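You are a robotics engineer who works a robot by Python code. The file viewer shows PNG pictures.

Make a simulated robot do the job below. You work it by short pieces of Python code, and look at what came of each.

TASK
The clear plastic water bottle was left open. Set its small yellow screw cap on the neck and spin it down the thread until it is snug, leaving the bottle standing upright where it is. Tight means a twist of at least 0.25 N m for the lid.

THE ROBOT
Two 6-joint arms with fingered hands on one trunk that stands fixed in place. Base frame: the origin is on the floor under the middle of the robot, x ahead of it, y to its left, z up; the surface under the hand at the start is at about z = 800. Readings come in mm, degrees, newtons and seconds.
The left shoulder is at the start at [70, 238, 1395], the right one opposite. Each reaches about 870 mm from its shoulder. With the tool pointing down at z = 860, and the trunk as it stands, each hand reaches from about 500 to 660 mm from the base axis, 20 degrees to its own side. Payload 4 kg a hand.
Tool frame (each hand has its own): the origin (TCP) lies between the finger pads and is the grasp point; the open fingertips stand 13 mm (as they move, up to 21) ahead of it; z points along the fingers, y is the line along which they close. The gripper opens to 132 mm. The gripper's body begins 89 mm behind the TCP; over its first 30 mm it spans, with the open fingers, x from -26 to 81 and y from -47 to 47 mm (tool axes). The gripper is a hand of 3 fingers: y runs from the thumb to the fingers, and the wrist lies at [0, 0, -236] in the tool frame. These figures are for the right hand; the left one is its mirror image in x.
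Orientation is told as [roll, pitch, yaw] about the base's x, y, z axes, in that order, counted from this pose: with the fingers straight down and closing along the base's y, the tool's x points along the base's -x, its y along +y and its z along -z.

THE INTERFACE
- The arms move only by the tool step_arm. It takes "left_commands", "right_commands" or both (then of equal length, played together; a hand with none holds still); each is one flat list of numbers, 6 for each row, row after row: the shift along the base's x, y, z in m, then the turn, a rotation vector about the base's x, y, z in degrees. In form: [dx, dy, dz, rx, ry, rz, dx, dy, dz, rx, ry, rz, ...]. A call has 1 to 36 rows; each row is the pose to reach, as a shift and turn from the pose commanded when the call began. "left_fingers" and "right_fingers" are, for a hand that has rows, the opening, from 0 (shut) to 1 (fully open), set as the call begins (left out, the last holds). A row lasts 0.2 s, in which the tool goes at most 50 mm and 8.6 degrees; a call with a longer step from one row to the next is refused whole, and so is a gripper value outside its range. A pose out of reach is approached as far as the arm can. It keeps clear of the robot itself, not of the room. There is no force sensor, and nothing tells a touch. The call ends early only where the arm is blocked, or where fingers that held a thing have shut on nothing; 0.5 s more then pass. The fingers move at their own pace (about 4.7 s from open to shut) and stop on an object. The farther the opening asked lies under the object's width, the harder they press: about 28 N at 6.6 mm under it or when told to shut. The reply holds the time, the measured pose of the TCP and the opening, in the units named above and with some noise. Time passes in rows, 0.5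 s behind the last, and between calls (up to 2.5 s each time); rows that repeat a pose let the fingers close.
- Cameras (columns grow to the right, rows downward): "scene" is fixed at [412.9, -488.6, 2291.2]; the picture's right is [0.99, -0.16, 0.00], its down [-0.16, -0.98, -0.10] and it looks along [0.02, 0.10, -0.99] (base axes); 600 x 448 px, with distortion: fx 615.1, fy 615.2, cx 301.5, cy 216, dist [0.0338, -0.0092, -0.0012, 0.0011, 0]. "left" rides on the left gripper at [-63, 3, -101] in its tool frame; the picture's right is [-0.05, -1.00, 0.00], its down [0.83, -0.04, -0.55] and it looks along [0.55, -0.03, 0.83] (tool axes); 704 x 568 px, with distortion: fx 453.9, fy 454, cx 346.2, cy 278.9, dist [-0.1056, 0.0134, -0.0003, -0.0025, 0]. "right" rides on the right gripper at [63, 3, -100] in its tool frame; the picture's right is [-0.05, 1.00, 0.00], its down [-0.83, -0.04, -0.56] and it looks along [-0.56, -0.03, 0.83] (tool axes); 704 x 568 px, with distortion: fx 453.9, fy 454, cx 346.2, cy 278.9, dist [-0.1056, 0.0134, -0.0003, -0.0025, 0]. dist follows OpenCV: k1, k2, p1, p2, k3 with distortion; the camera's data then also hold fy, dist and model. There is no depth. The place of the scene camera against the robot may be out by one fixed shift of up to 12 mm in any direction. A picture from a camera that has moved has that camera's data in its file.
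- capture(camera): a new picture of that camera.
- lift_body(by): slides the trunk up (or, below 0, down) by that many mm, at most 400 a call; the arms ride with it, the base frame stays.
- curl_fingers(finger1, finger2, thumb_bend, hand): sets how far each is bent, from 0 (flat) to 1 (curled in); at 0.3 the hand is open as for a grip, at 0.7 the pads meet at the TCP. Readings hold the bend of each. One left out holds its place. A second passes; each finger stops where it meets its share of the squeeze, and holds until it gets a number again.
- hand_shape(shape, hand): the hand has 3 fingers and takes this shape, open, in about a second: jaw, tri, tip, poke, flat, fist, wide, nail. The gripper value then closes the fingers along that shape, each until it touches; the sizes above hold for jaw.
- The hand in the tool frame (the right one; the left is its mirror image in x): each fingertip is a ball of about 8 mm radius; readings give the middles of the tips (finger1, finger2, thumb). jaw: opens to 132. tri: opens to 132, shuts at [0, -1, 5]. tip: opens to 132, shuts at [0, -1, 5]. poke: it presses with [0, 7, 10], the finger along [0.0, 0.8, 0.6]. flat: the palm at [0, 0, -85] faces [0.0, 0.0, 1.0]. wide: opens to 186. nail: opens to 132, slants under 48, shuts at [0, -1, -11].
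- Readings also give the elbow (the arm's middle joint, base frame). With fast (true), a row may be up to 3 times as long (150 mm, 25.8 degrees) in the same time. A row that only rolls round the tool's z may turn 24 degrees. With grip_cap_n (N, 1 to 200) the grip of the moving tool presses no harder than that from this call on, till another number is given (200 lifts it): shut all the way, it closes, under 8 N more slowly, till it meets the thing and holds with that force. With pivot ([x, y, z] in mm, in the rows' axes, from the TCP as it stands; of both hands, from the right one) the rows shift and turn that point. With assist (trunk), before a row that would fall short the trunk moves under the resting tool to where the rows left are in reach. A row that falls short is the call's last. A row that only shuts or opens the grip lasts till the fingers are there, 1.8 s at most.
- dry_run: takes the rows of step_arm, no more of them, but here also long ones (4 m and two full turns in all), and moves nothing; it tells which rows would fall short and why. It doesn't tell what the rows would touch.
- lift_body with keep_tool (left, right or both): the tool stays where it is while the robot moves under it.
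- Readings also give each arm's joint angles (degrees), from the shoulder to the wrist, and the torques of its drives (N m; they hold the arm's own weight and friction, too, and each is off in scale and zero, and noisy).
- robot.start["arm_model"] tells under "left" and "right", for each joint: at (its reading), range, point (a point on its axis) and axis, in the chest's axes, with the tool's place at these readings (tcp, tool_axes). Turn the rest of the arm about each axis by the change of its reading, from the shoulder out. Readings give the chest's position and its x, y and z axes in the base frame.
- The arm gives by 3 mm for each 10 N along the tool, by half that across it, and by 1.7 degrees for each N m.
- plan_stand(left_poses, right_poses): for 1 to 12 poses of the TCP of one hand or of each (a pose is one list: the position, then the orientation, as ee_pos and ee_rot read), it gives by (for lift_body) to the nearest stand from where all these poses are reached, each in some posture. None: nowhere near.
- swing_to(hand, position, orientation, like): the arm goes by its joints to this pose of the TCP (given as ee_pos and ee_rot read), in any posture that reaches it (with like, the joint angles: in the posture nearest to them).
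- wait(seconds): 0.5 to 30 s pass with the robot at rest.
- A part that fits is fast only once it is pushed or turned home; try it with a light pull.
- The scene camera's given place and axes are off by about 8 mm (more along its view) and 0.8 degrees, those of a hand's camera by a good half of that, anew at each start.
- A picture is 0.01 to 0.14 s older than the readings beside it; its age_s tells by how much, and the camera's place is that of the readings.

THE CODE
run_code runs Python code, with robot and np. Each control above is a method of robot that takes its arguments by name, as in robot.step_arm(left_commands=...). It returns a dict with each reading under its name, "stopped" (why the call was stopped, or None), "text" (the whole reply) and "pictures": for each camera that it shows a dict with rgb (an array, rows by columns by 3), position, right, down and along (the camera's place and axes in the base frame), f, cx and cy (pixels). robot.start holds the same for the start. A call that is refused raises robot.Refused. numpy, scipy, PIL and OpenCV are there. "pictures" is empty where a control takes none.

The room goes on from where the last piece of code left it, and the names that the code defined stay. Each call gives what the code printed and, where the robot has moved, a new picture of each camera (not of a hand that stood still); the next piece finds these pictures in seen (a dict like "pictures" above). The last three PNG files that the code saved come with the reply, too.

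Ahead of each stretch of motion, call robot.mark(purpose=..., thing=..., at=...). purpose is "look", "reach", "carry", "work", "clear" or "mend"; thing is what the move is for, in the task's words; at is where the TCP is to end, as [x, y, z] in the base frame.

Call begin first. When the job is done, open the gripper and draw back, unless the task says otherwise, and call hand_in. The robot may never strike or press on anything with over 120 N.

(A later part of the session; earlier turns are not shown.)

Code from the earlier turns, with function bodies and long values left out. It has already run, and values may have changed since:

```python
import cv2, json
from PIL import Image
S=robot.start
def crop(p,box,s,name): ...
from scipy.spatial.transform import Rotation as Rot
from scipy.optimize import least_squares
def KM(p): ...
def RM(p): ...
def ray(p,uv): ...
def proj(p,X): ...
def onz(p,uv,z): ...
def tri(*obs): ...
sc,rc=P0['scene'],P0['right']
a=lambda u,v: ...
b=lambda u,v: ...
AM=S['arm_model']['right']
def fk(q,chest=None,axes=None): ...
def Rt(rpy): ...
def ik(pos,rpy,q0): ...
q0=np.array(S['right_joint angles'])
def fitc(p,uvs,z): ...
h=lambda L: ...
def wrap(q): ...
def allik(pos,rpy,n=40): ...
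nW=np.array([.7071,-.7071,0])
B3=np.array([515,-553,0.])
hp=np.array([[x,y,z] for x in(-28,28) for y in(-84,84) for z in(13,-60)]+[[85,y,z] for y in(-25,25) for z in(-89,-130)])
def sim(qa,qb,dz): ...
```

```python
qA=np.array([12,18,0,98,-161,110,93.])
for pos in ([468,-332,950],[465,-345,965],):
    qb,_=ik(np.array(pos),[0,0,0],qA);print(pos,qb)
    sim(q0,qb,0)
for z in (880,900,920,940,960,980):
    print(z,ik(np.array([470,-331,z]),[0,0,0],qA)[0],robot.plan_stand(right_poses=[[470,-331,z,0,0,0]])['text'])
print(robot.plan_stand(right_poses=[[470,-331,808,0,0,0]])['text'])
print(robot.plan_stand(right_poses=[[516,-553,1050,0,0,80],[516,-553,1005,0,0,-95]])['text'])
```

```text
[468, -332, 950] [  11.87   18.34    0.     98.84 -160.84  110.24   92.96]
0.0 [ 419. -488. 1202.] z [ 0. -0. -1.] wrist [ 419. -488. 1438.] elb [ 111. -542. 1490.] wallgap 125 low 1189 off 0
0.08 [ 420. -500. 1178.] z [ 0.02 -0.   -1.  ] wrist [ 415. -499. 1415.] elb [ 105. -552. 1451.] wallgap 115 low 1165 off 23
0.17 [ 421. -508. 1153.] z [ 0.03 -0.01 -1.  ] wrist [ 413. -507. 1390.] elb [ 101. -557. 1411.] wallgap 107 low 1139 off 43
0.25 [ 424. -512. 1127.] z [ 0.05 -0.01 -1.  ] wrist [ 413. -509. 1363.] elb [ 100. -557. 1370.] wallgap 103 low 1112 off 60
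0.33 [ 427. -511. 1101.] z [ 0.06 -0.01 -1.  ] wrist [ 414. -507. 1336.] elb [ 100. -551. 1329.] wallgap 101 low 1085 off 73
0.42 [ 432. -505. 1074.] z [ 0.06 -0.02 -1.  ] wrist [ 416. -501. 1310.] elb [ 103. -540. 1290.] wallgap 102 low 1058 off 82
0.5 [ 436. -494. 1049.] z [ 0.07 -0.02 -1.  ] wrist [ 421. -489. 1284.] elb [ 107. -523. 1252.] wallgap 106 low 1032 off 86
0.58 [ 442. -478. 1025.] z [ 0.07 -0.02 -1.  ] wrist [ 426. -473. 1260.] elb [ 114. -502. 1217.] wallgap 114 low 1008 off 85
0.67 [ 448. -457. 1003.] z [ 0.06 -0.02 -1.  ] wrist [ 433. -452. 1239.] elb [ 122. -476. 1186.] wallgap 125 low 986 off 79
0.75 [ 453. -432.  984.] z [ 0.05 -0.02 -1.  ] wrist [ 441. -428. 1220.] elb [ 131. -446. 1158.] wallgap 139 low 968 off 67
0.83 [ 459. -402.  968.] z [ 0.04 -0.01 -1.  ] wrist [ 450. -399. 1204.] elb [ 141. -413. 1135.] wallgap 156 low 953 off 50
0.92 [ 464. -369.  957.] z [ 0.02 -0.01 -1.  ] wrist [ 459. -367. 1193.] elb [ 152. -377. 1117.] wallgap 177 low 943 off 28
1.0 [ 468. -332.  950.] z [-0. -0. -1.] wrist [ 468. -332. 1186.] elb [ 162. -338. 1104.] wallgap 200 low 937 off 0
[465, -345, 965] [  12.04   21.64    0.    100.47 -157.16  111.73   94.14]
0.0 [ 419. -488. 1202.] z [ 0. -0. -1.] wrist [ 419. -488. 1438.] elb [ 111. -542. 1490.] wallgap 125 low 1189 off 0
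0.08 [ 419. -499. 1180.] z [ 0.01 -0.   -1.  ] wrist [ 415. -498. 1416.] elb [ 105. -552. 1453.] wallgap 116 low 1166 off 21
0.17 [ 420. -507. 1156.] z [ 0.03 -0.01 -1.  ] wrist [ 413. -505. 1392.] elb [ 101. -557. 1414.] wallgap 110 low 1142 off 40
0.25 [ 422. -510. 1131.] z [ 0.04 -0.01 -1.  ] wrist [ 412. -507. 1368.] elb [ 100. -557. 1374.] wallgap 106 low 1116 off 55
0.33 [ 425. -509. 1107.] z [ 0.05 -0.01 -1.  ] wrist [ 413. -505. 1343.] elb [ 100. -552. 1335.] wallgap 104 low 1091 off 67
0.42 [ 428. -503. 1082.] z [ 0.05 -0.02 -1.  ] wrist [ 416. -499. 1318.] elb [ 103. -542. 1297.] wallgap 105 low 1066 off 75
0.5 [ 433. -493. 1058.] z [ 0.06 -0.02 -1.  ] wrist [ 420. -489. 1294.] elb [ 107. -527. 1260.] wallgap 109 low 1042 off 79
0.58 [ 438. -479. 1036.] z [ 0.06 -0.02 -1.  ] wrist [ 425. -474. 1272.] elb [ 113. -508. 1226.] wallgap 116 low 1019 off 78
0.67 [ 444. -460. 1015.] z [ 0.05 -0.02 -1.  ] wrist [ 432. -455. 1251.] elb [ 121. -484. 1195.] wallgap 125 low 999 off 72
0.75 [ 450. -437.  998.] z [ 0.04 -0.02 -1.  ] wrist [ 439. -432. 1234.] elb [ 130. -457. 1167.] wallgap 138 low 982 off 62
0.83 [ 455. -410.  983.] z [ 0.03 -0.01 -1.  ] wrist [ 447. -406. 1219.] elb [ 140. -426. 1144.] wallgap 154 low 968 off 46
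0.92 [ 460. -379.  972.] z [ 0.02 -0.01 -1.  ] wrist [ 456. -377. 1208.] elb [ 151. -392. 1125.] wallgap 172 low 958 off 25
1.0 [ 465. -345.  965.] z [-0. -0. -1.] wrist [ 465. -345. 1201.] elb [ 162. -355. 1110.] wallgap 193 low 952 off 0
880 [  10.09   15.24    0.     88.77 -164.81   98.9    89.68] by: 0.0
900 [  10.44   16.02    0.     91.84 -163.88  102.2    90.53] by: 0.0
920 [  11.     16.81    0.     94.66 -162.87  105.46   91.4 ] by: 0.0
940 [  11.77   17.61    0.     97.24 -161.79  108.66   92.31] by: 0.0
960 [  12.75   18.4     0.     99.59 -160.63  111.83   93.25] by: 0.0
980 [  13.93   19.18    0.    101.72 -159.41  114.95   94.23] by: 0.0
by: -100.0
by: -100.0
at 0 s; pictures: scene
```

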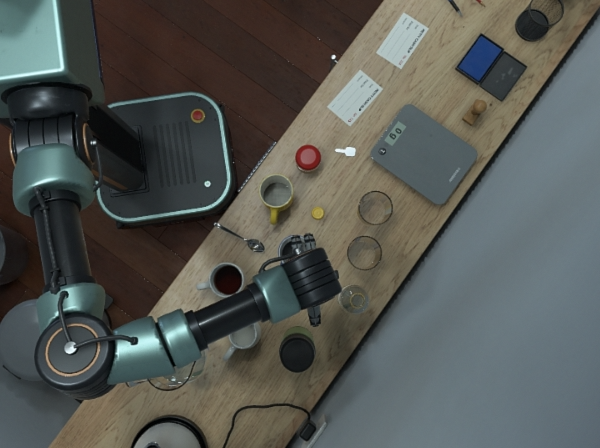

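```python
LOG=[]
def st(r,tag=''):
    global last
    last=r;LOG.append((tag,r))
    print(tag,'t',r['t'],'stop',r['stopped'],'pos',r['right_ee_pos'],'rot',r['right_ee_rot'],'open',r['right_opening'],'\n q',r['right_joint angles'],'tau',r['right_joint torques'],'\n tips',r['right_fingertips'],'chest',r['chest position'])
    return r
def ease(n): 
    s=np.arange(1,n+1)/n; return s*s*(3-2*s)
robot.mark(purpose='reach',thing='yellow screw cap',at=[468,-334,955])
rows=np.outer(ease(6),[.016,.004,-.04,0,0,0])
r1=st(robot.step_arm(right_commands=rows.ravel().tolist(),right_fingers=0.43),'s1')
print(r1['pictures'].keys())
qb,_=ik(np.array([468,-334,955]),[0,0,0],qA);print(qb)
sim(np.array(r1['right_joint angles']),qb,0)
```

```text
s1 t 2.3 stop None pos [436.4, -484.5, 1161.6] rot [0.0, 0.2, 0.1] open 56.5 
 q [-18.6, 115.9, 0.0, 103.7, -68.9, 65.8, 103.5] tau [9.49, 9.53, -1.1, -0.5, -0.11, -0.02, -0.2] 
 tips [[11.9, 36.2, 5.5], [-12.0, 35.6, 4.8], [0.1, -36.6, 4.2]] chest [3.4, 0.1, 1394.8]
dict_keys([])
[  12.11   18.91    0.     99.32 -160.17  110.9    93.23]
0.0 [ 435. -484. 1163.] z [ 0.  0. -1.] wrist [ 434. -484. 1399.] elb [ 143. -526. 1518.] wallgap 117 low 1150 off 0
0.08 [ 427. -501. 1145.] z [ 0.01  0.   -1.  ] wrist [ 424. -501. 1382.] elb [ 126. -542. 1481.] wallgap 109 low 1132 off 25
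0.17 [ 422. -513. 1125.] z [ 0.03 -0.   -1.  ] wrist [ 416. -512. 1361.] elb [ 112. -553. 1441.] wallgap 104 low 1111 off 48
0.25 [ 418. -520. 1102.] z [ 0.04 -0.01 -1.  ] wrist [ 410. -518. 1338.] elb [ 102. -558. 1399.] wallgap 101 low 1087 off 68
0.33 [ 417. -521. 1078.] z [ 0.04 -0.01 -1.  ] wrist [ 407. -518. 1314.] elb [  95. -556. 1355.] wallgap 100 low 1062 off 84
0.42 [ 418. -517. 1053.] z [ 0.05 -0.02 -1.  ] wrist [ 406. -513. 1289.] elb [  92. -548. 1312.] wallgap 103 low 1037 off 94
0.5 [ 421. -507. 1030.] z [ 0.05 -0.02 -1.  ] wrist [ 409. -502. 1266.] elb [  93. -533. 1271.] wallgap 107 low 1013 off 100
0.58 [ 427. -491. 1008.] z [ 0.05 -0.02 -1.  ] wrist [ 414. -486. 1244.] elb [  98. -513. 1231.] wallgap 115 low 991 off 99
0.67 [ 434. -469.  989.] z [ 0.05 -0.02 -1.  ] wrist [ 421. -464. 1224.] elb [ 107. -487. 1196.] wallgap 126 low 972 off 93
0.75 [ 442. -443.  973.] z [ 0.04 -0.02 -1.  ] wrist [ 431. -437. 1209.] elb [ 118. -456. 1164.] wallgap 139 low 957 off 79
0.83 [ 451. -411.  962.] z [ 0.03 -0.02 -1.  ] wrist [ 443. -407. 1198.] elb [ 132. -421. 1138.] wallgap 156 low 946 off 59
0.92 [ 460. -374.  955.] z [ 0.02 -0.01 -1.  ] wrist [ 455. -372. 1192.] elb [ 147. -383. 1119.] wallgap 176 low 941 off 33
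1.0 [ 468. -334.  955.] z [-0. -0. -1.] wrist [ 468. -334. 1191.] elb [ 163. -341. 1105.] wallgap 199 low 942 off 0
at 2 s; pictures: scene, right
```

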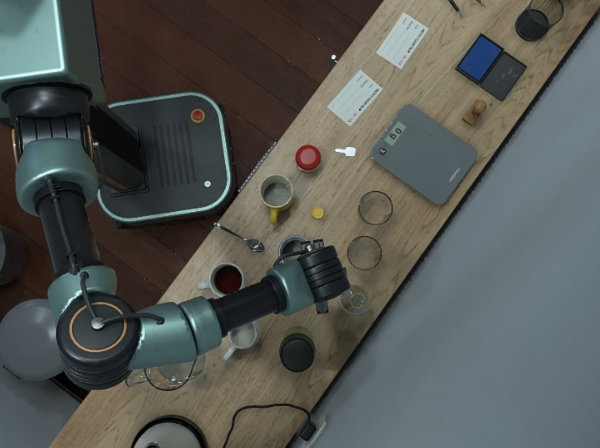

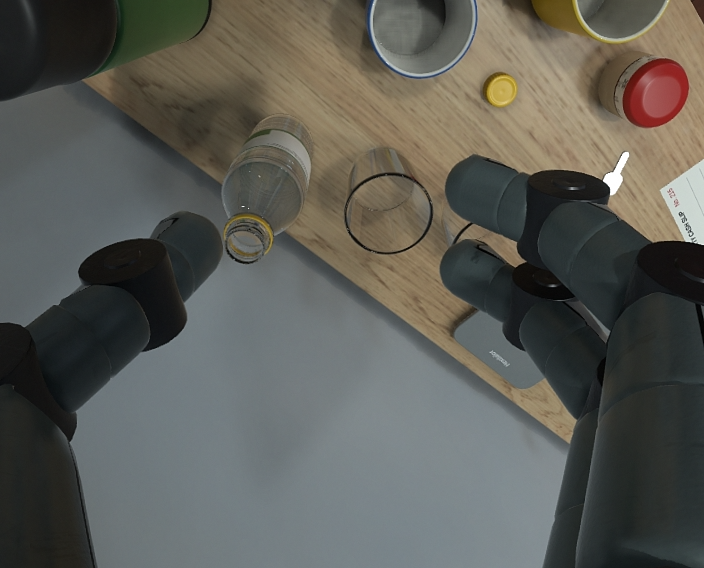

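```python
V=[(S,rc),(r1,seen['right'])]; SC1=seen['scene']
r2=st(robot.swing_to(hand='right',position=[468,-334,955],orientation=[0,0,0],like=[float(x) for x in qb]),'swing')
```

```text
swing t 7.4 stop None pos [468.3, -333.4, 955.5] rot [-0.2, 0.1, 0.2] open 56.4 
 q [11.9, 19.0, 0.0, 99.9, -160.1, 111.1, 93.3] tau [9.64, 3.38, -1.39, 7.12, 0.02, -0.07, -0.16] 
 tips [[11.9, 36.2, 5.5], [-12.0, 35.6, 4.8], [0.1, -36.6, 4.2]] chest [3.5, 1.3, 1394.0]
at 7 s; pictures: scene, right
```

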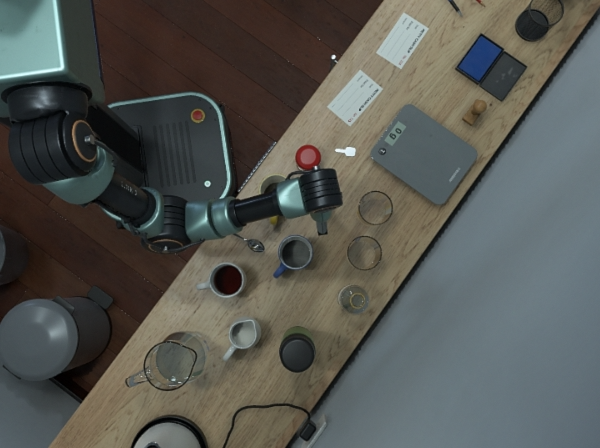

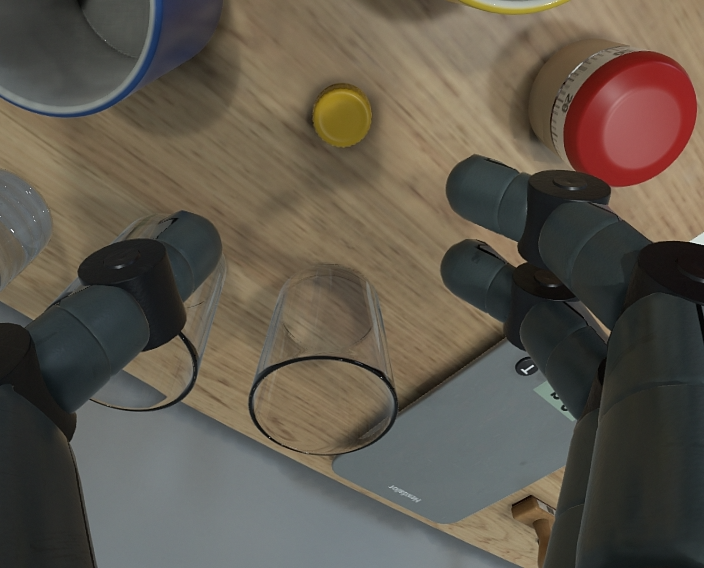

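```python
def avgcap(cam='right',n=6):
    ps=[robot.capture(camera=cam)['pictures'][cam] for _ in range(n)]
    p=dict(ps[0]);p['rgb']=np.mean([x['rgb'].astype(float) for x in ps],0).round().astype(np.uint8)
    for k in('position','right','down','along'): p[k]=np.mean([x[k] for x in ps],0)
    p['sd']=np.std([x['position'] for x in ps],0)
    return p
p2=avgcap();print(p2['sd'],p2['position'],seen['right']['position']);V.append((r2,p2));SC2=avgcap('scene')
def ortho(p,z,x0,x1,y0,y1,res=1.):
    xs=np.arange(x0,x1,res);ys=np.arange(y0,y1,res);X,Y=np.meshgrid(xs,ys,indexing='ij')
    uv=proj(p,np.c_[X.ravel(),Y.ravel(),np.full(X.size,z)]).reshape(X.shape+(2,)).astype(np.float32)
    return cv2.remap(p['rgb'],uv[...,0],uv[...,1],cv2.INTER_CUBIC)
def hpf(im):
    g=cv2.cvtColor(im,cv2.COLOR_RGB2GRAY).astype(np.float32)+5;g=np.log(g);return cv2.GaussianBlur(g,(0,0),.8)-cv2.GaussianBlur(g,(0,0),4)
def match(pa,pb,z,x0,x1,y0,y1,w=14,sr=10,step=14,thr=.8):
    A=hpf(ortho(pa,z,x0,x1,y0,y1));Bm=hpf(ortho(pb,z,x0,x1,y0,y1));out=[]
    for i in range(w+sr,A.shape[0]-w-sr,step):
        for j in range(w+sr,A.shape[1]-w-sr,step):
            T=A[i-w:i+w+1,j-w:j+w+1]
            if not .005<T.std()<.08: continue
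            m=cv2.matchTemplate(Bm[i-w-sr:i+w+sr+1,j-w-sr:j+w+sr+1],T,cv2.TM_CCOEFF_NORMED)
            k=np.unravel_index(m.argmax(),m.shape)
            if m[k]<thr or min(k)<1 or max(k)>2*sr-1: continue
            n=m[k[0]-1:k[0]+2,k[1]-1:k[1]+2];g=np.array([n[2,1]-n[0,1],n[1,2]-n[1,0]])/2;xy=(n[2,2]-n[2,0]-n[0,2]+n[0,0])/4
            d=np.array(k)-sr-np.linalg.solve([[n[2,1]-2*n[1,1]+n[0,1],xy],[xy,n[1,2]-2*n[1,1]+n[1,0]]],g)
            out.append((proj(pa,[x0+i,y0+j,z])[0],proj(pb,[x0+i+d[0],y0+j+d[1],z])[0]))
    return out
MT={}
for i in (0,1):
    MT[(i,2)]=m=match(V[i][1],p2,790,400,720,-480,-180)
    T=np.array([np.r_[tri((V[i][1],u),(p2,v))[0],tri((V[i][1],u),(p2,v))[1][0]] for u,v in m]);print(len(T),np.median(T,0));print(T[::4])
crop(p2,(300,72,390,162),10,'a.png');crop(V[1][1],(471,60,531,120),14,'b.png')
```

```text
[0. 0. 0.] [ 405.2 -330.9 1054.9] [ 405.2 -330.9 1054.9]
77 [ 504.91 -333.43  802.16    0.5 ]
[[ 436.14 -347.7   803.31    0.2 ]
 [ 437.38 -291.13  797.96    0.6 ]
 [ 450.65 -278.14  800.06    0.5 ]
 [ 463.78 -374.68  802.21    0.3 ]
 [ 464.47 -250.41  799.72    0.5 ]
 [ 477.61 -429.3   802.04    0.5 ]
 [ 477.32 -374.71  802.38    0.3 ]
 [ 491.36 -442.95  802.16    0.6 ]
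 [ 491.34 -388.22  801.99    0.5 ]
 [ 504.91 -401.92  802.19    0.5 ]
 [ 504.93 -319.81  802.1     0.5 ]
 [ 519.19 -346.75  801.17    0.8 ]
 [ 532.38 -388.13  802.06    0.6 ]
 [ 532.35 -333.36  801.97    0.5 ]
 [ 546.38 -387.94  801.79    0.8 ]
 [ 545.89 -333.43  802.23    0.5 ]
 [ 559.18 -347.34  802.41    0.2 ]
 [ 557.03 -294.6   804.87    1.1 ]
 [ 669.24 -250.3   802.21    1.4 ]
 [ 684.61 -248.84  799.88    1.7 ]]
51 [ 477.07 -347.72  803.09    0.3 ]
[[ 436.15 -348.19  804.37    0.1 ]
 [ 437.02 -292.37  800.67    0.5 ]
 [ 436.87 -237.32  800.04    0.2 ]
 [ 449.82 -266.69  804.3     0.2 ]
 [ 463.81 -374.96  802.92    0.3 ]
 [ 463.91 -252.02  802.25    0.3 ]
 [ 477.11 -429.53  803.65    0.2 ]
 [ 477.05 -375.13  803.55    0.1 ]
 [ 490.99 -443.05  803.24    0.4 ]
 [ 491.19 -388.49  802.82    0.5 ]
 [ 504.49 -402.23  803.31    0.3 ]
 [ 504.5  -320.53  803.24    0.3 ]
 [ 518.63 -306.39  802.24    0.5 ]]
at 7 s; pictures: a.png, b.png
```

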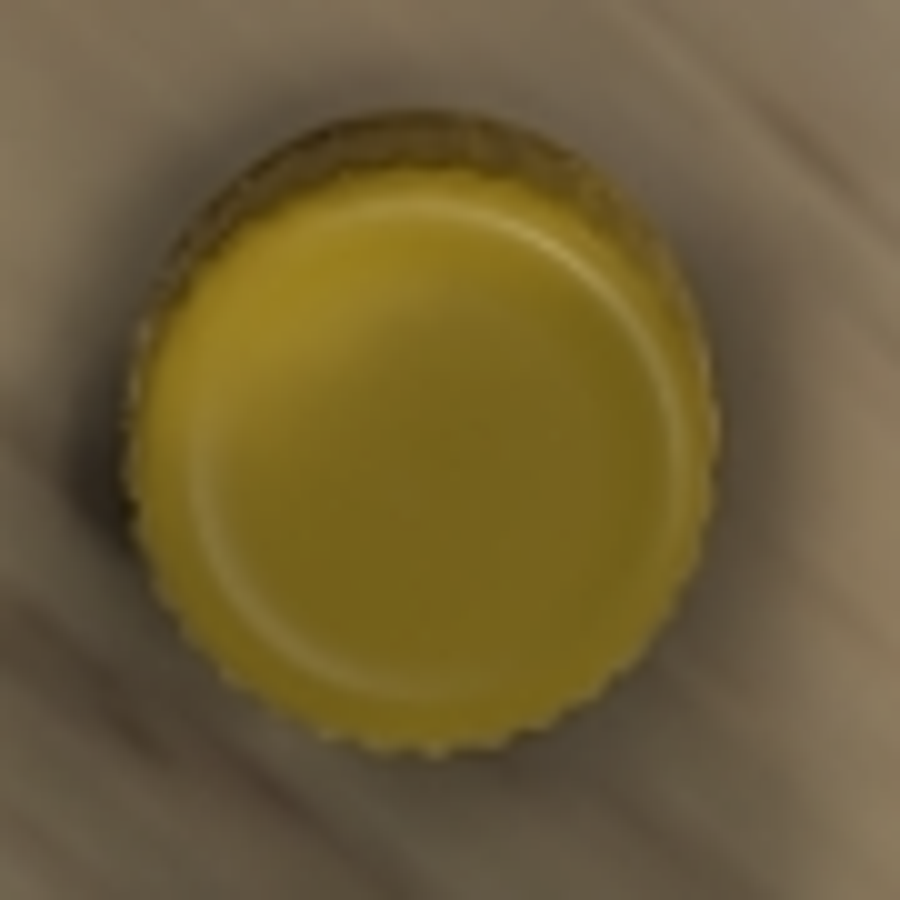

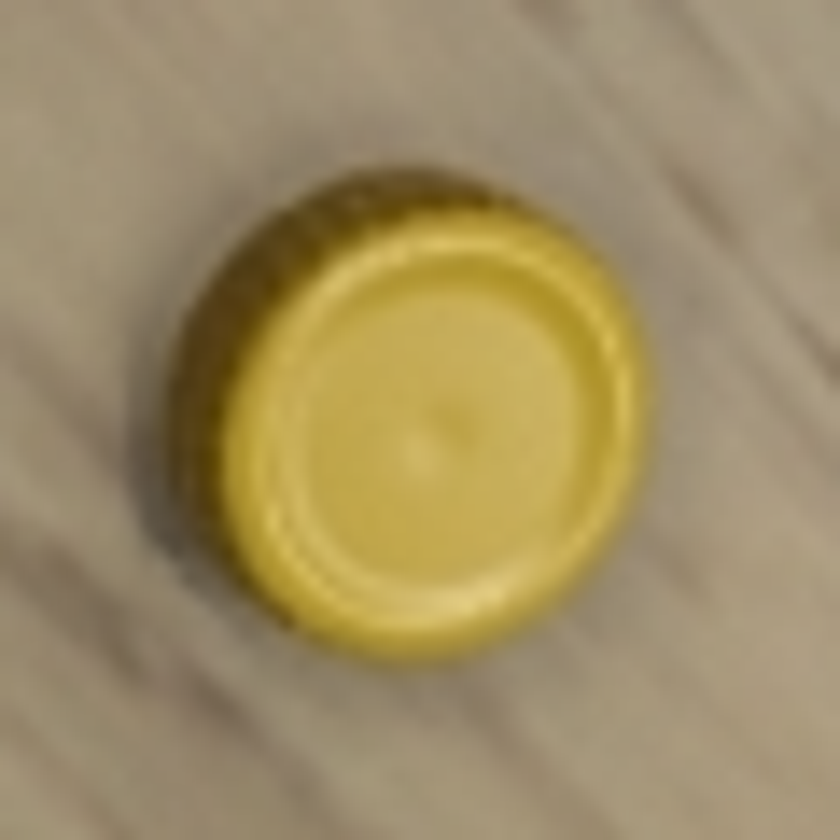

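```python
def cp(x0,y0,s): return lambda u,v:(x0+(u+.5)/s-.5,y0+(v+.5)/s-.5)
def circ(c,r,n=72):
    t=np.linspace(0,2*np.pi,n);return np.c_[c[0]+r*np.cos(t),c[1]+r*np.sin(t),np.full(n,c[2])]
def sph(p,C,r):
    d=C-p['position'];L=np.linalg.norm(d);d/=L;e=np.cross(d,[0,1,.1]);e/=np.linalg.norm(e);f=np.cross(d,e);t=np.linspace(0,2*np.pi,60)
    return C-d*r*r/L+r*np.sqrt(1-r*r/L/L)*(np.outer(np.cos(t),e)+np.outer(np.sin(t),f))
def over(p,curves,box,s,name,gain=1.):
    im=Image.fromarray(np.clip(p['rgb']*gain,0,255).astype(np.uint8)).crop(box);im=np.array(im.resize((im.width*s,im.height*s),Image.BICUBIC))
    cols=[(255,0,0),(0,255,0),(0,200,255),(255,0,255),(255,255,255)]
    for k,c in enumerate(curves):
        uv=(proj(p,c)-box[:2]+.5)*s-.5
        for u in uv: cv2.circle(im,(int(round(u[0])),int(round(u[1]))),1,cols[k%5],-1)
    Image.fromarray(im).save(name)
def tipsW(r): return np.array(r['right_ee_pos'])+np.array(r['right_fingertips'])@Rt(r['right_ee_rot']).T
over(p2,[sph(p2,c,8) for c in tipsW(r2)],(140,140,540,320),4,'a.png',1.5)
over(rc,[sph(rc,c,8) for c in tipsW(S)],(0,130,704,320),2,'b.png',1.5)
c2=cp(300,72,10);c1=cp(471,60,14);c0=cp(462,67,14)
print('cap top',tri((p2,c2(423,462)),(V[1][1],c1(438,436)),(rc,c0(435,441))))
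for z in (812,815,818): print(z,fitc(p2,[c2(125,465),c2(425,166),c2(719,440),c2(430,757)],z))
print(onz(p2,c2(425,108),802.5))
print('ymug rim',[ (z,fitc(rc,h([(1106,10),(1125,75),(1190,112),(1252,87),(1292,12)]),z)[0],fitc(V[1][1],[(572,0),(585,31),(615,43),(650,30),(670,0)],z)[0],onz(p2,(513,14),z)) for z in (885,895,905)])
```

```text
cap top (array([ 464.34, -336.83,  814.32]), [0.3, 0.2, 0.3])
812 (array([ 465.67, -336.9 ,   15.57]), np.float64(0.09))
815 (array([ 464.92, -336.82,   15.38]), np.float64(0.09))
818 (array([ 464.18, -336.75,   15.19]), np.float64(0.09))
[ 449.02 -335.91  802.5 ]
ymug rim [(885, array([ 371.95, -272.25,   41.38]), array([ 373.21, -272.44,   41.12]), array([ 414.13, -275.4 ,  885.  ])), (895, array([ 371.62, -277.37,   40.39]), array([ 373.23, -277.99,   40.03]), array([ 413.6 , -278.67,  895.  ])), (905, array([ 371.29, -282.5 ,   39.39]), array([ 373.24, -283.55,   38.94]), array([ 413.07, -281.93,  905.  ]))]
at 7 s; pictures: a.png, b.png
```

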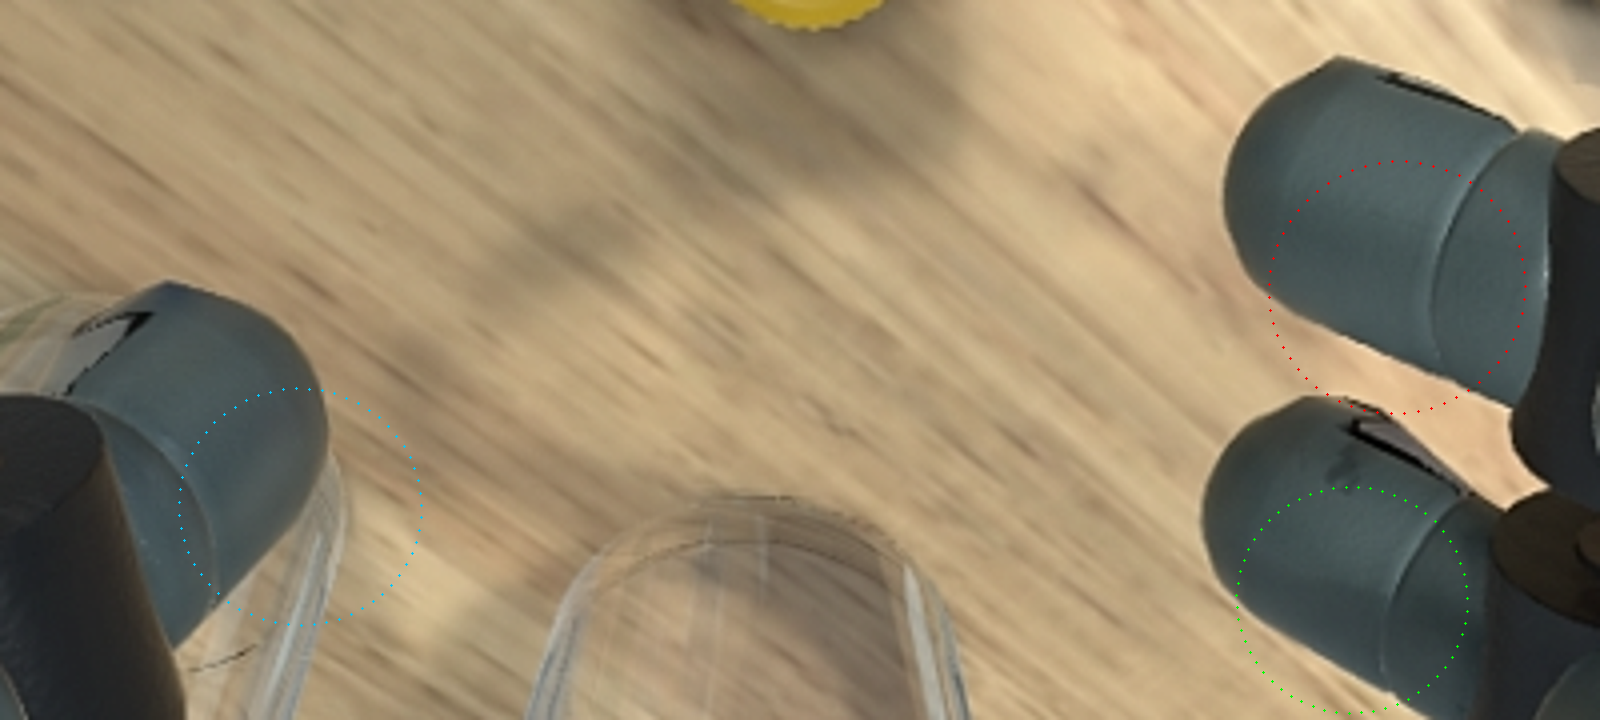

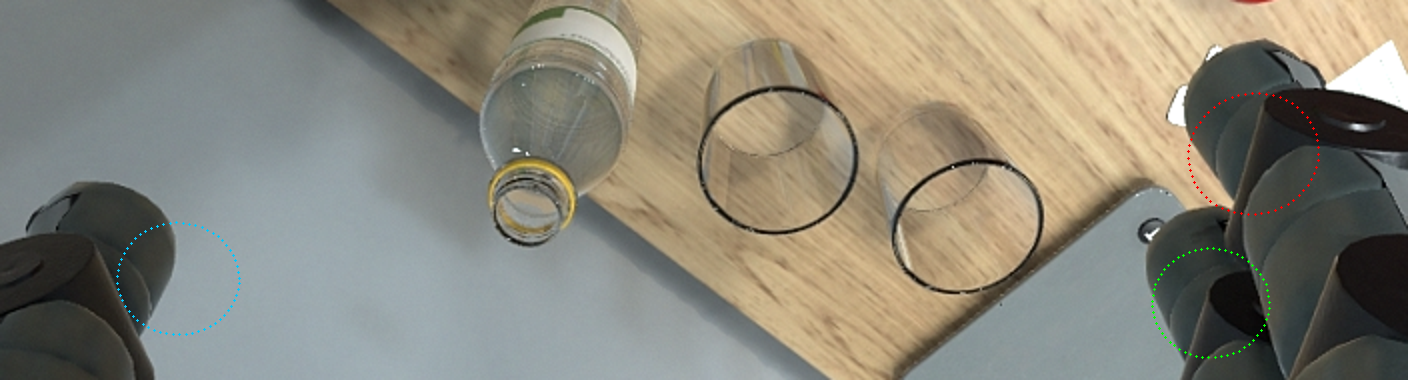

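```python
from scipy.ndimage import map_coordinates, gaussian_filter
def edgepts(p,c,r,angs,w=4):
    im=gaussian_filter(p['rgb'].astype(float),(.5,.5,0));out=[]
    for t in np.radians(angs):
        rr=np.arange(r-w,r+w,.1);u=c[0]+rr*np.cos(t);v=c[1]+rr*np.sin(t)
        pr=np.array([map_coordinates(im[...,k],[v,u],order=3) for k in range(3)]);g=np.linalg.norm(np.gradient(pr,axis=1),axis=0);k=g.argmax();out.append((u[k],v[k]))
    return np.array(out)
def c2d(P):
    P=np.array(P);return least_squares(lambda c:np.linalg.norm(P-c[:2],axis=1)-c[2],np.r_[P.mean(0),30]).x
ca=cp(140,140,4);cb=cp(0,130,2)
man=[(r2,p2,0,[ca(*x) for x in[(1260,108),(1235,145),(1224,190),(1230,240),(1255,285),(1275,306)]]),
(r2,p2,1,[ca(*x) for x in[(1235,440),(1210,480),(1202,520),(1212,570),(1240,612)]]),
(r2,p2,2,[ca(*x) for x in[(250,314),(275,332),(310,378),(328,430),(322,475),(305,512)]]),
(S,rc,0,[cb(*x) for x in[(1228,45),(1200,63),(1186,92),(1190,122)]]),
(S,rc,1,[cb(*x) for x in[(1185,211),(1160,226),(1146,255),(1150,280)]]),
(S,rc,2,[cb(*x) for x in[(125,185),(155,202),(173,228),(173,258)]])]
TO=[]
for r,p,k,P in man:
    c=c2d(P);an=np.degrees(np.unwrap([np.arctan2(x[1]-c[1],x[0]-c[0]) for x in P]));E=edgepts(p,c,c[2],np.linspace(an[0],an[-1],12),2.5);TO.append((np.array(r['right_fingertips'][k]),E));print(c,c2d(E))
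# nominal mount
def mount(r,p):
    R=Rt(r['right_ee_rot']);return R.T@(p['position']-np.array(r['right_ee_pos'])),RM(p)@R
for r,p in V: print(*mount(r,p))
```

```text
[479.28 189.53  33.71] [477.93 188.65  32.6 ]
[470.82 270.43  30.64] [468.32 269.1   28.36]
[186.34 249.46  34.86] [186.93 247.02  34.45]
[621.28 179.99  28.69] [624.1  184.59  32.88]
[598.22 260.06  25.46] [598.45 260.95  26.32]
[ 56.17 252.68  30.87] [ 54.44 255.16  32.79]
[  63.45    1.63 -100.88] [[-0.05  1.   -0.  ]
 [-0.83 -0.05 -0.56]
 [-0.56 -0.03  0.83]]
[  62.94    2.81 -100.08] [[-0.05  1.   -0.  ]
 [-0.83 -0.04 -0.56]
 [-0.56 -0.03  0.83]]
[ 63.26   2.37 -99.3 ] [[-0.05  1.   -0.  ]
 [-0.83 -0.05 -0.56]
 [-0.56 -0.03  0.83]]
at 7 s; pictures: none, as the robot has not moved
```

```python
def orth(M): u,s,vt=np.linalg.svd(M);return u@vt
m0=np.array([63.1,2.7,-100.2]);M0=orth(np.mean([mount(r,p)[1] for r,p in V],0));print(np.round(M0,4).tolist())
def toolpose(p):
    R=RM(p).T@M0;return p['position']-R@m0,R
def corr(p,x):
    t,R=toolpose(p);q=dict(p);q['position']=t+R@(m0+x[:3]);M=Rot.from_rotvec(np.radians(x[3:6])).as_matrix()@RM(p)
    q['right'],q['down'],q['along']=M;return q
def toolcam(x,p=None):
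    q=dict(p or rc);q['position']=m0+x[:3];q['right'],q['down'],q['along']=Rot.from_rotvec(np.radians(x[3:6])).as_matrix()@M0;return q
def rays(p,uv):
    n=cv2.undistortPointsIter(np.array(uv,float).reshape(-1,1,2),KM(p),np.array(p['dist']),None,None,(3,50,1e-9))[:,0]
    d=np.c_[n,np.ones(len(n))]@RM(p);return d/np.linalg.norm(d,axis=1)[:,None]
def onzs(p,uv,z):
    d=rays(p,uv);return p['position']+d*((z-p['position'][2])/d[:,2])[:,None]
def goodmatch(i,j,box,z=802.5,x=np.zeros(6),tol=1.5):
    pa,pb=corr(V[i][1],x),corr(V[j][1],x)
    m=match(pa,pb,z,*box,w=12,sr=5,step=10,thr=.8)
    if not m: return np.zeros((0,2)),np.zeros((0,2))
    U=np.array([k[0] for k in m]);W=np.array([k[1] for k in m])
    d=(onzs(pa,U,z)-onzs(pb,W,z))[:,:2];ok=np.linalg.norm(d-np.median(d,0),axis=1)<tol;print(i,j,len(m),ok.sum(),np.median(d,0));return U[ok],W[ok]
MT={(0,2):goodmatch(0,2,(400,740,-500,-150)),(1,2):goodmatch(1,2,(400,740,-500,-150)),(0,1):goodmatch(0,1,(370,740,-720,-150))}
def tipres(x):
    c=toolcam(x);o=[]
    for n,(C,E) in enumerate(TO):
        d=rays(c,E);o.append(np.linalg.norm(np.cross(C-c['position'],d),axis=1)-(x[8] if C[1]<0 else x[7]))
    return np.concatenate(o)
def res(x):
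    o=[tipres(x)/.6,x[:3]/4,x[3:6]/.35,[(x[7]-8)/.4,(x[8]-9)/.4]]
    for (i,j),(U,W) in MT.items():
        o.append((onzs(corr(V[i][1],x),U,x[6])-onzs(corr(V[j][1],x),W,x[6]))[:,:2].ravel()/.6)
    return np.concatenate(o)
s=least_squares(res,np.r_[np.zeros(6),802,8,9],loss='soft_l1');X=s.x;print(X,np.sqrt(np.diag(np.linalg.inv(s.jac.T@s.jac))));print(tipres(X).reshape(6,-1).mean(1),res(X)[80:].std()*.6)
Q=[corr(p,X) for r,p in V]
ct=tri((Q[2],c2(423,462)),(Q[1],c1(438,436)),(Q[0],c0(435,441)));print('cap top',ct)
print(fitc(Q[2],[c2(125,465),c2(425,166),c2(719,440),c2(430,757)],ct[0][2]),onz(Q[2],c2(425,108),X[6]))
for r,p in V: print(toolpose(p)[0],r['right_ee_pos'])
over(toolcam(X,p2),[sph(toolcam(X),np.array(c),rr) for c,rr in zip(r2['right_fingertips'],(X[7],X[7],X[8]))],(140,140,540,320),4,'a.png',1.5)
```

```text
[[-0.0532, 0.9986, -0.002], [-0.8291, -0.0453, -0.5572], [-0.5565, -0.028, 0.8304]]
0 2 192 162 [-0.93 -0.36]
1 2 138 119 [-0.75  0.09]
0 1 713 599 [-0.08 -0.34]
[ -7.14   2.38   2.69   0.35  -0.28   0.22 801.51   8.32   6.91] [0.31 0.39 0.57 0.03 0.03 0.04 0.59 0.35 0.37]
[ 0.13 -0.54  0.22  0.13  0.33 -0.24] 0.39850735790423464
cap top (array([ 472.93, -333.64,  813.87]), [0.1, 0.0, 0.1])
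(array([ 473.24, -333.69,   15.31]), np.float64(0.07)) [ 457.45 -332.85  801.51]
[ 421.01 -488.51 1201.51] [421.3, -487.6, 1200.8]
[ 436.61 -484.37 1161.51] [436.4, -484.5, 1161.6]
[ 468.03 -333.91  954.54] [468.3, -333.4, 955.5]
at 7 s; pictures: a.png
```

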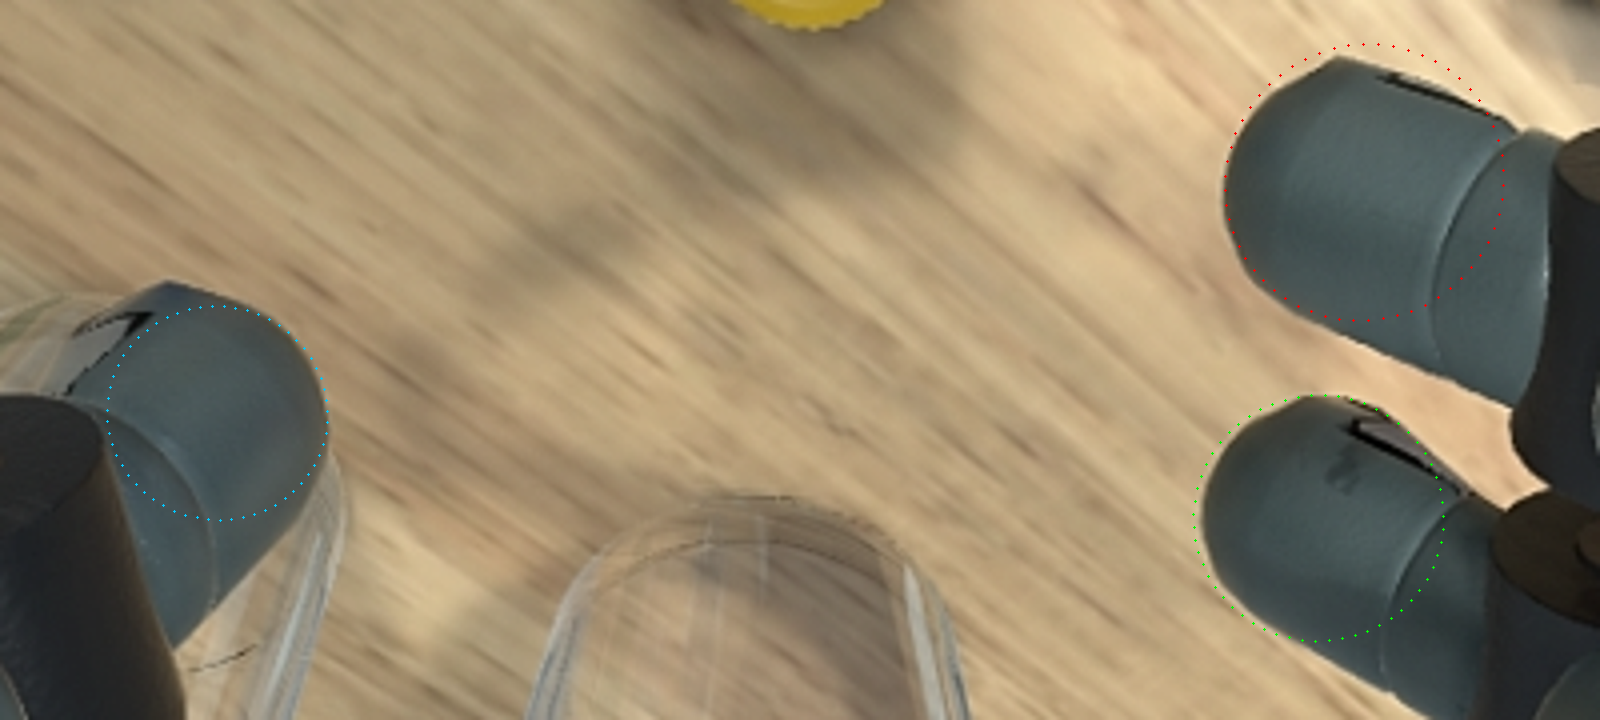

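```python
nom=lambda o:[np.array([12,o/2+8,5.]),np.array([-12,o/2+8,5.]),np.array([0,-o/2-9,4.])]
TO=[((nom(56.5)+nom(132))[n],E) for n,(C,E) in enumerate(TO)]
def cv_(i,x):
    q=corr(V[i][1],x);e=x[9+6*i:15+6*i];q['position']=q['position']+e[:3]
    q['right'],q['down'],q['along']=RM(q)@Rot.from_rotvec(np.radians(e[3:])).as_matrix().T;return q
def res(x,sp=.4,sr=.08):
    e=x[9:].reshape(-1,6);C=[cv_(i,x) for i in range(len(V))]
    o=[tipres(x)/.5,x[:3]/4,x[3:6]/.35,[(x[7]-8)/.2,(x[8]-9)/.2],e[:,:3].ravel()/sp,e[:,3:].ravel()/sr]
    for (i,j),(U,W) in MT.items():
        if len(U): o.append((onzs(C[i],U,x[6])-onzs(C[j],W,x[6]))[:,:2].ravel()/.6)
    return np.concatenate(o)
s=least_squares(res,np.r_[np.zeros(6),802,8,9,np.zeros(18)],loss='soft_l1');X=s.x;print(X[:9],'\n',X[9:].reshape(-1,6),'\n',np.sqrt(np.diag(np.linalg.inv(s.jac.T@s.jac)))[:9]);print(tipres(X).reshape(6,-1),res(X)[100:].std()*.6)
Q=[cv_(i,X) for i in range(3)]
ct=tri((Q[2],c2(423,462)),(Q[1],c1(438,436)),(Q[0],c0(435,441)));print('cap top',ct)
print(fitc(Q[2],[c2(125,465),c2(425,166),c2(719,440),c2(430,757)],ct[0][2]),onz(Q[2],c2(425,108),X[6]))
over(toolcam(X,p2),[sph(toolcam(X),np.array(c),rr) for c,rr in zip(nom(56.5),(X[7],X[7],X[8]))],(140,140,540,320),4,'a.png',1.5)
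over(toolcam(X,rc),[sph(toolcam(X),np.array(c),rr) for c,rr in zip(nom(132),(X[7],X[7],X[8]))],(0,130,704,320),2,'b.png',1.5)
```

```text
[ -7.43   3.44   3.22   0.17  -0.16  -0.16 799.91   7.85   8.65] 
 [[-0.13 -0.01 -0.53 -0.02 -0.01  0.01]
 [ 0.35  0.    0.12 -0.06  0.06 -0.02]
 [-0.15  0.01  0.24  0.06 -0.04 -0.01]] 
 [0.3  0.4  0.41 0.09 0.12 0.12 1.1  0.22 0.3 ]
[[-0.4  -0.34 -0.3  -0.2  -0.14 -0.1   0.01 -0.05  0.1   0.3   0.29  0.3 ]
 [-0.05 -0.07 -0.15 -0.13 -0.15 -0.13 -0.2  -0.28 -0.18 -0.15 -0.27 -0.26]
 [ 0.    0.04  0.05 -0.05 -0.14 -0.19 -0.14 -0.05  0.02 -0.11 -0.12  0.08]
 [-0.21 -0.22 -0.21 -0.24 -0.09 -0.05  0.06  0.02  0.16  0.26  0.15  0.14]
 [ 0.29  0.32  0.16  0.93  0.12  0.25  0.62  0.1   0.06 -0.08 -0.08 -0.09]
 [ 0.16  0.09  0.    0.02 -0.05  0.01 -0.05 -0.07 -0.07 -0.1  -0.21 -0.23]] 0.32135492419861844
cap top (array([ 472.91, -332.21,  812.1 ]), [0.2, 0.1, 0.1])
(array([ 473.13, -332.28,   15.39]), np.float64(0.08)) [ 457.2  -331.29  799.91]
at 7 s; pictures: a.png, b.png
```

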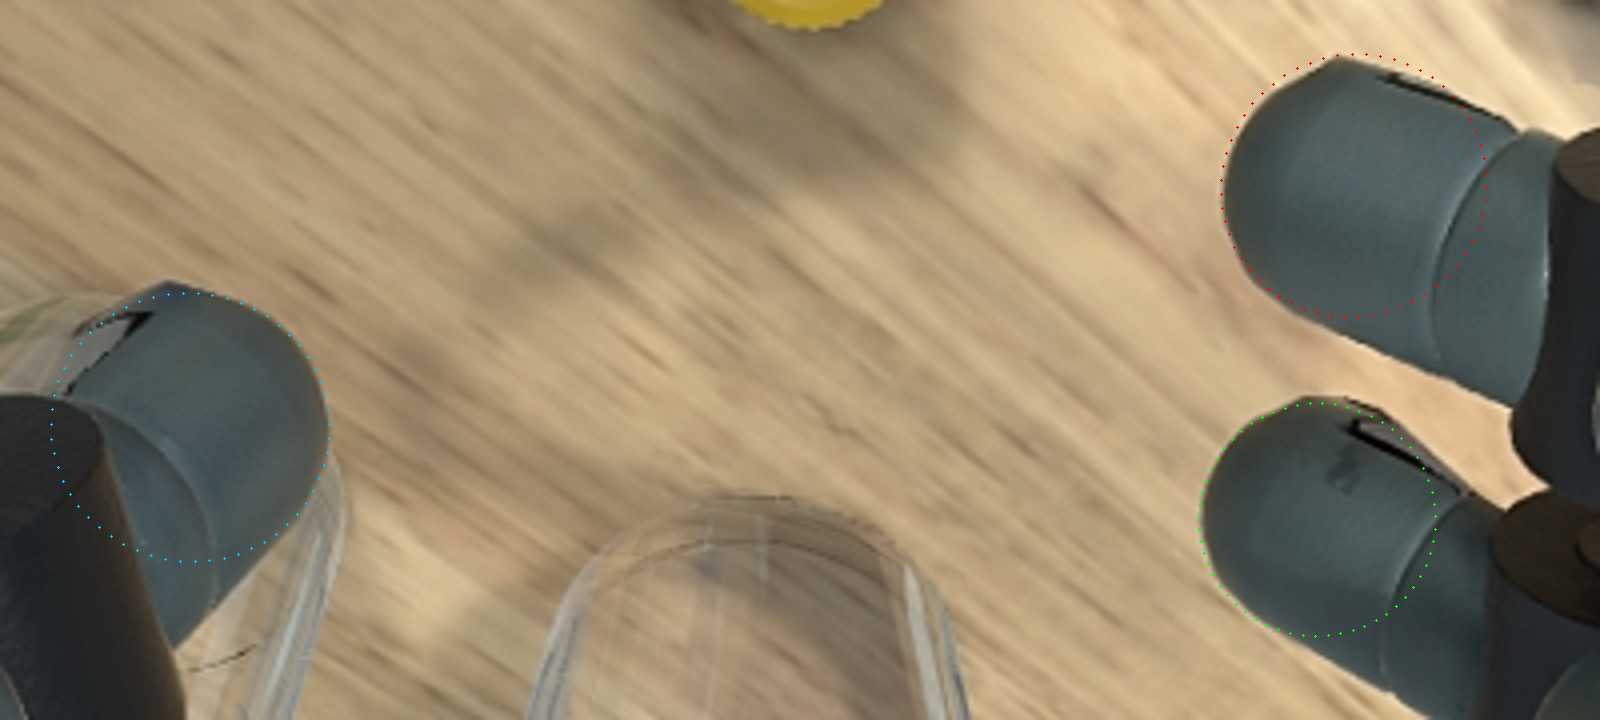

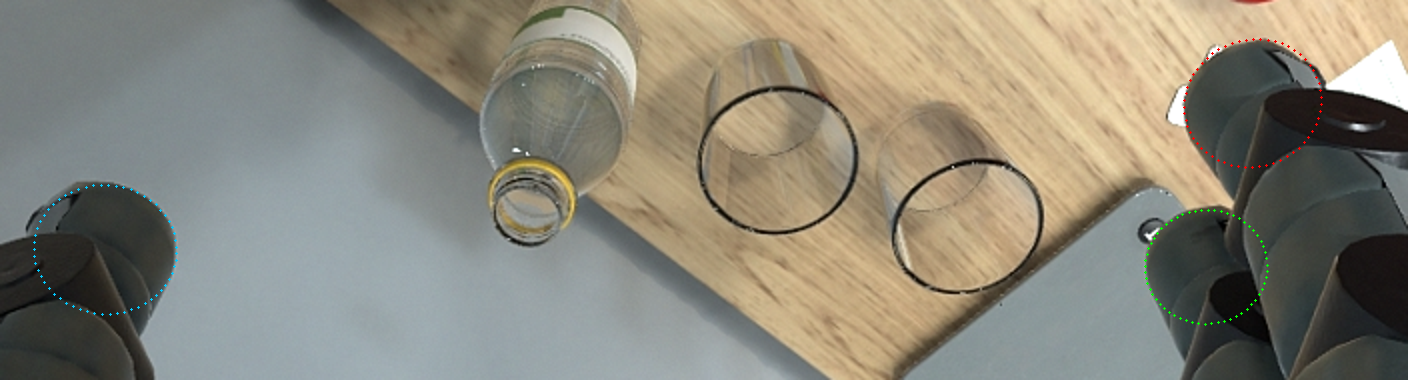

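```python
robot.mark(purpose='reach',thing='yellow screw cap',at=[473,-334,814])
r3=st(robot.lift_body(by=-115),'down')
p3=avgcap();V.append((r3,p3));print(toolpose(p3)[0])
over(corr(p3,X),[circ([473.1,-332.2,812.2],15.4),circ([473.1,-332.2,800],15.4)],(270,140,430,300),6,'a.png',1.3)
```

```text
down t 9.3 stop None pos [468.2, -333.7, 841.7] rot [-0.2, 0.1, 0.2] open 56.4 
 q [11.9, 19.1, 0.0, 99.9, -160.1, 111.1, 93.3] tau [9.71, 2.54, -1.44, 6.45, -0.13, -0.18, -0.25] 
 tips [[11.9, 36.2, 5.5], [-12.0, 35.6, 4.8], [0.1, -36.6, 4.2]] chest [2.4, 0.8, 1281.2]
[ 468.4  -333.44  841.28]
at 9 s; pictures: scene, right, left, a.png
```

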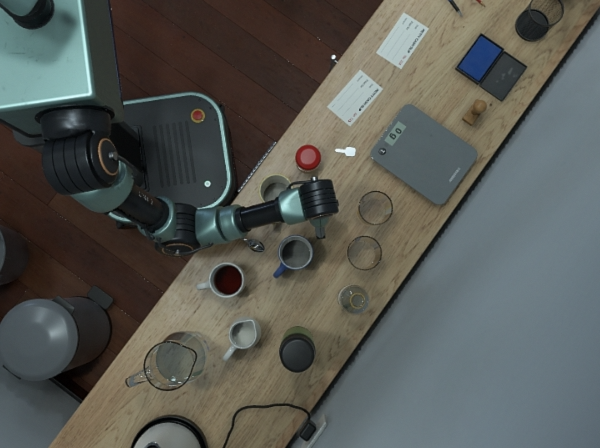

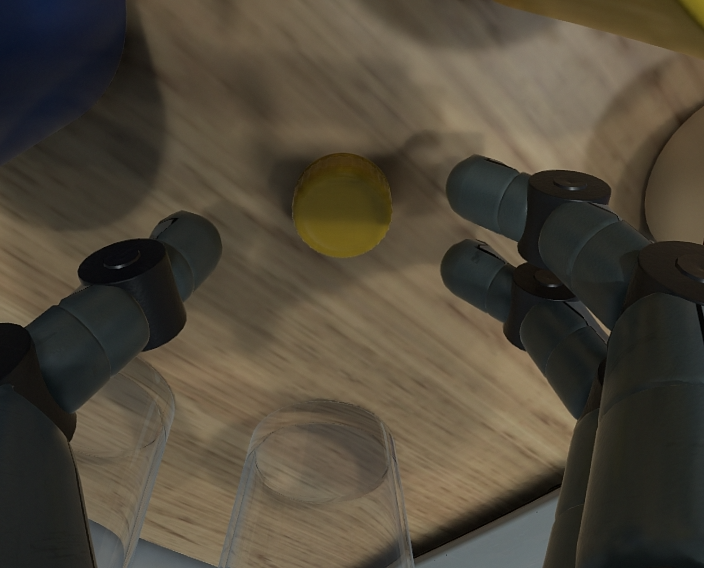

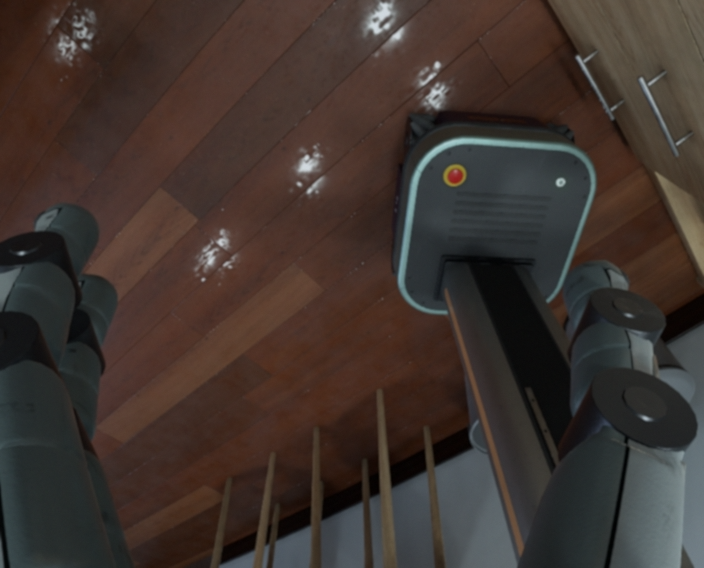

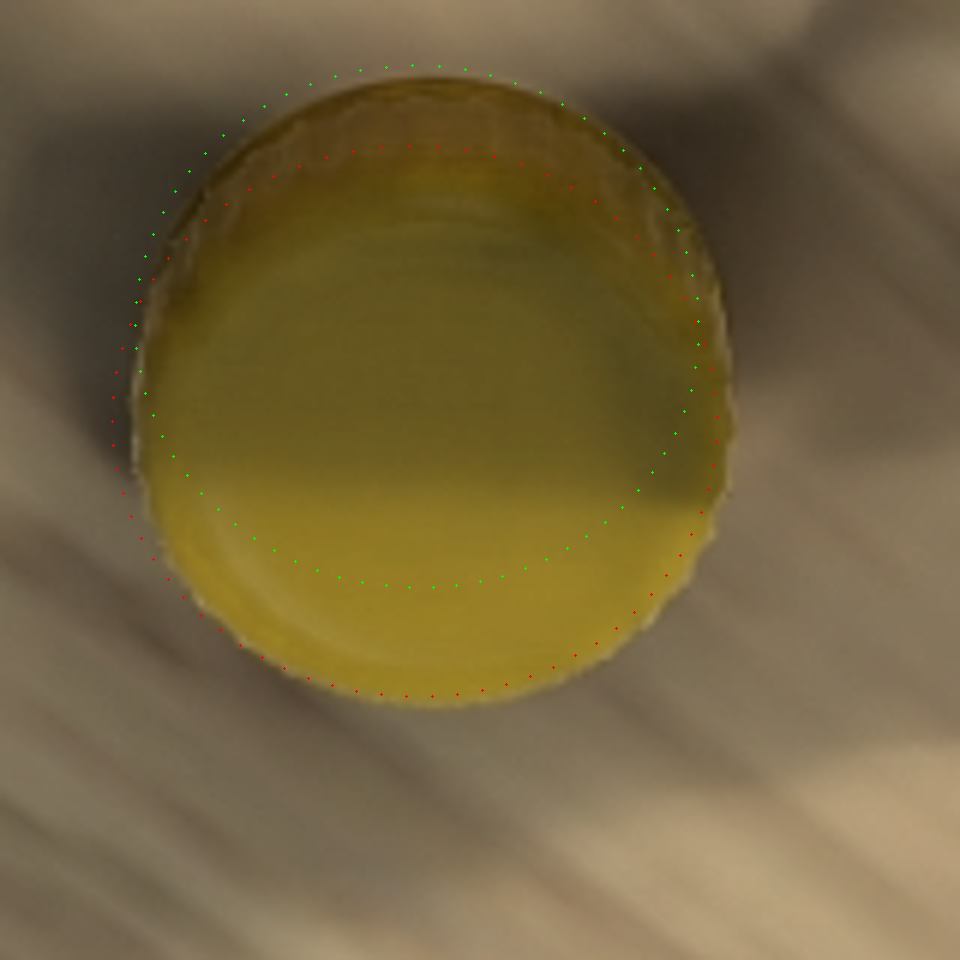

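```python
e=ease(6);exy=np.minimum(1,np.r_[ease(4),1,1])
rows=np.c_[exy*.0056,exy*.0006,e*-.0274,0*e,0*e,exy*10]
print(robot.dry_run(right_commands=rows.ravel().tolist())['text'])
r4=st(robot.step_arm(right_commands=rows.ravel().tolist(),right_fingers=0.32),'at cap')
p4=avgcap();V.append((r4,p4));print(toolpose(p4)[0])
if r4['stopped'] is None and abs(r4['right_ee_pos'][2]-814)<1.5:
    r5=st(robot.step_arm(right_commands=[0]*6,right_fingers=0.0),'grip')
    p5=avgcap();print(toolpose(p5)[0])
    over(toolcam(X,p5),[circ([0,1.65,14],15.4),circ([0,1.65,1.8],15.4)],(220,130,480,330),5,'b.png',1.8)
over(toolcam(X,p4),[circ([0,1.65,14],15.4),circ([0,1.65,1.8],15.4)],(220,130,480,330),5,'a.png',1.8)
```

```text
every row is in reach
right fingertips at the last pose, as now bent (base frame): [[456.0, -300.0, 808.0], [479.0, -296.0, 808.0], [480.0, -370.0, 809.0]]
at cap t 10.8 stop None pos [474.0, -333.0, 813.0] rot [-0.1, -0.3, 9.9] open 42.1 
 q [11.8, 17.5, 0.0, 95.2, -162.1, 106.5, 81.7] tau [8.65, 2.65, -1.35, 5.06, -0.11, -0.12, -0.23] 
 tips [[11.6, 29.0, 4.7], [-11.2, 28.7, 4.8], [-0.5, -30.2, 4.5]] chest [2.0, 1.2, 1281.3]
[ 474.55 -333.4   814.26]
grip t 12.4 stop None pos [474.7, -334.2, 813.5] rot [-0.2, -0.2, 10.0] open 24.8 
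 q [11.8, 17.4, 0.0, 95.2, -162.4, 106.5, 81.6] tau [8.71, 2.66, -1.21, 5.53, 0.06, -0.12, -0.16] 
 tips [[12.1, 19.9, 3.7], [-12.3, 18.0, 3.9], [0.0, -19.2, 3.0]] chest [2.3, 0.8, 1281.2]
[ 474.65 -333.26  813.66]
at 12 s; pictures: scene, right, b.png, a.png
```

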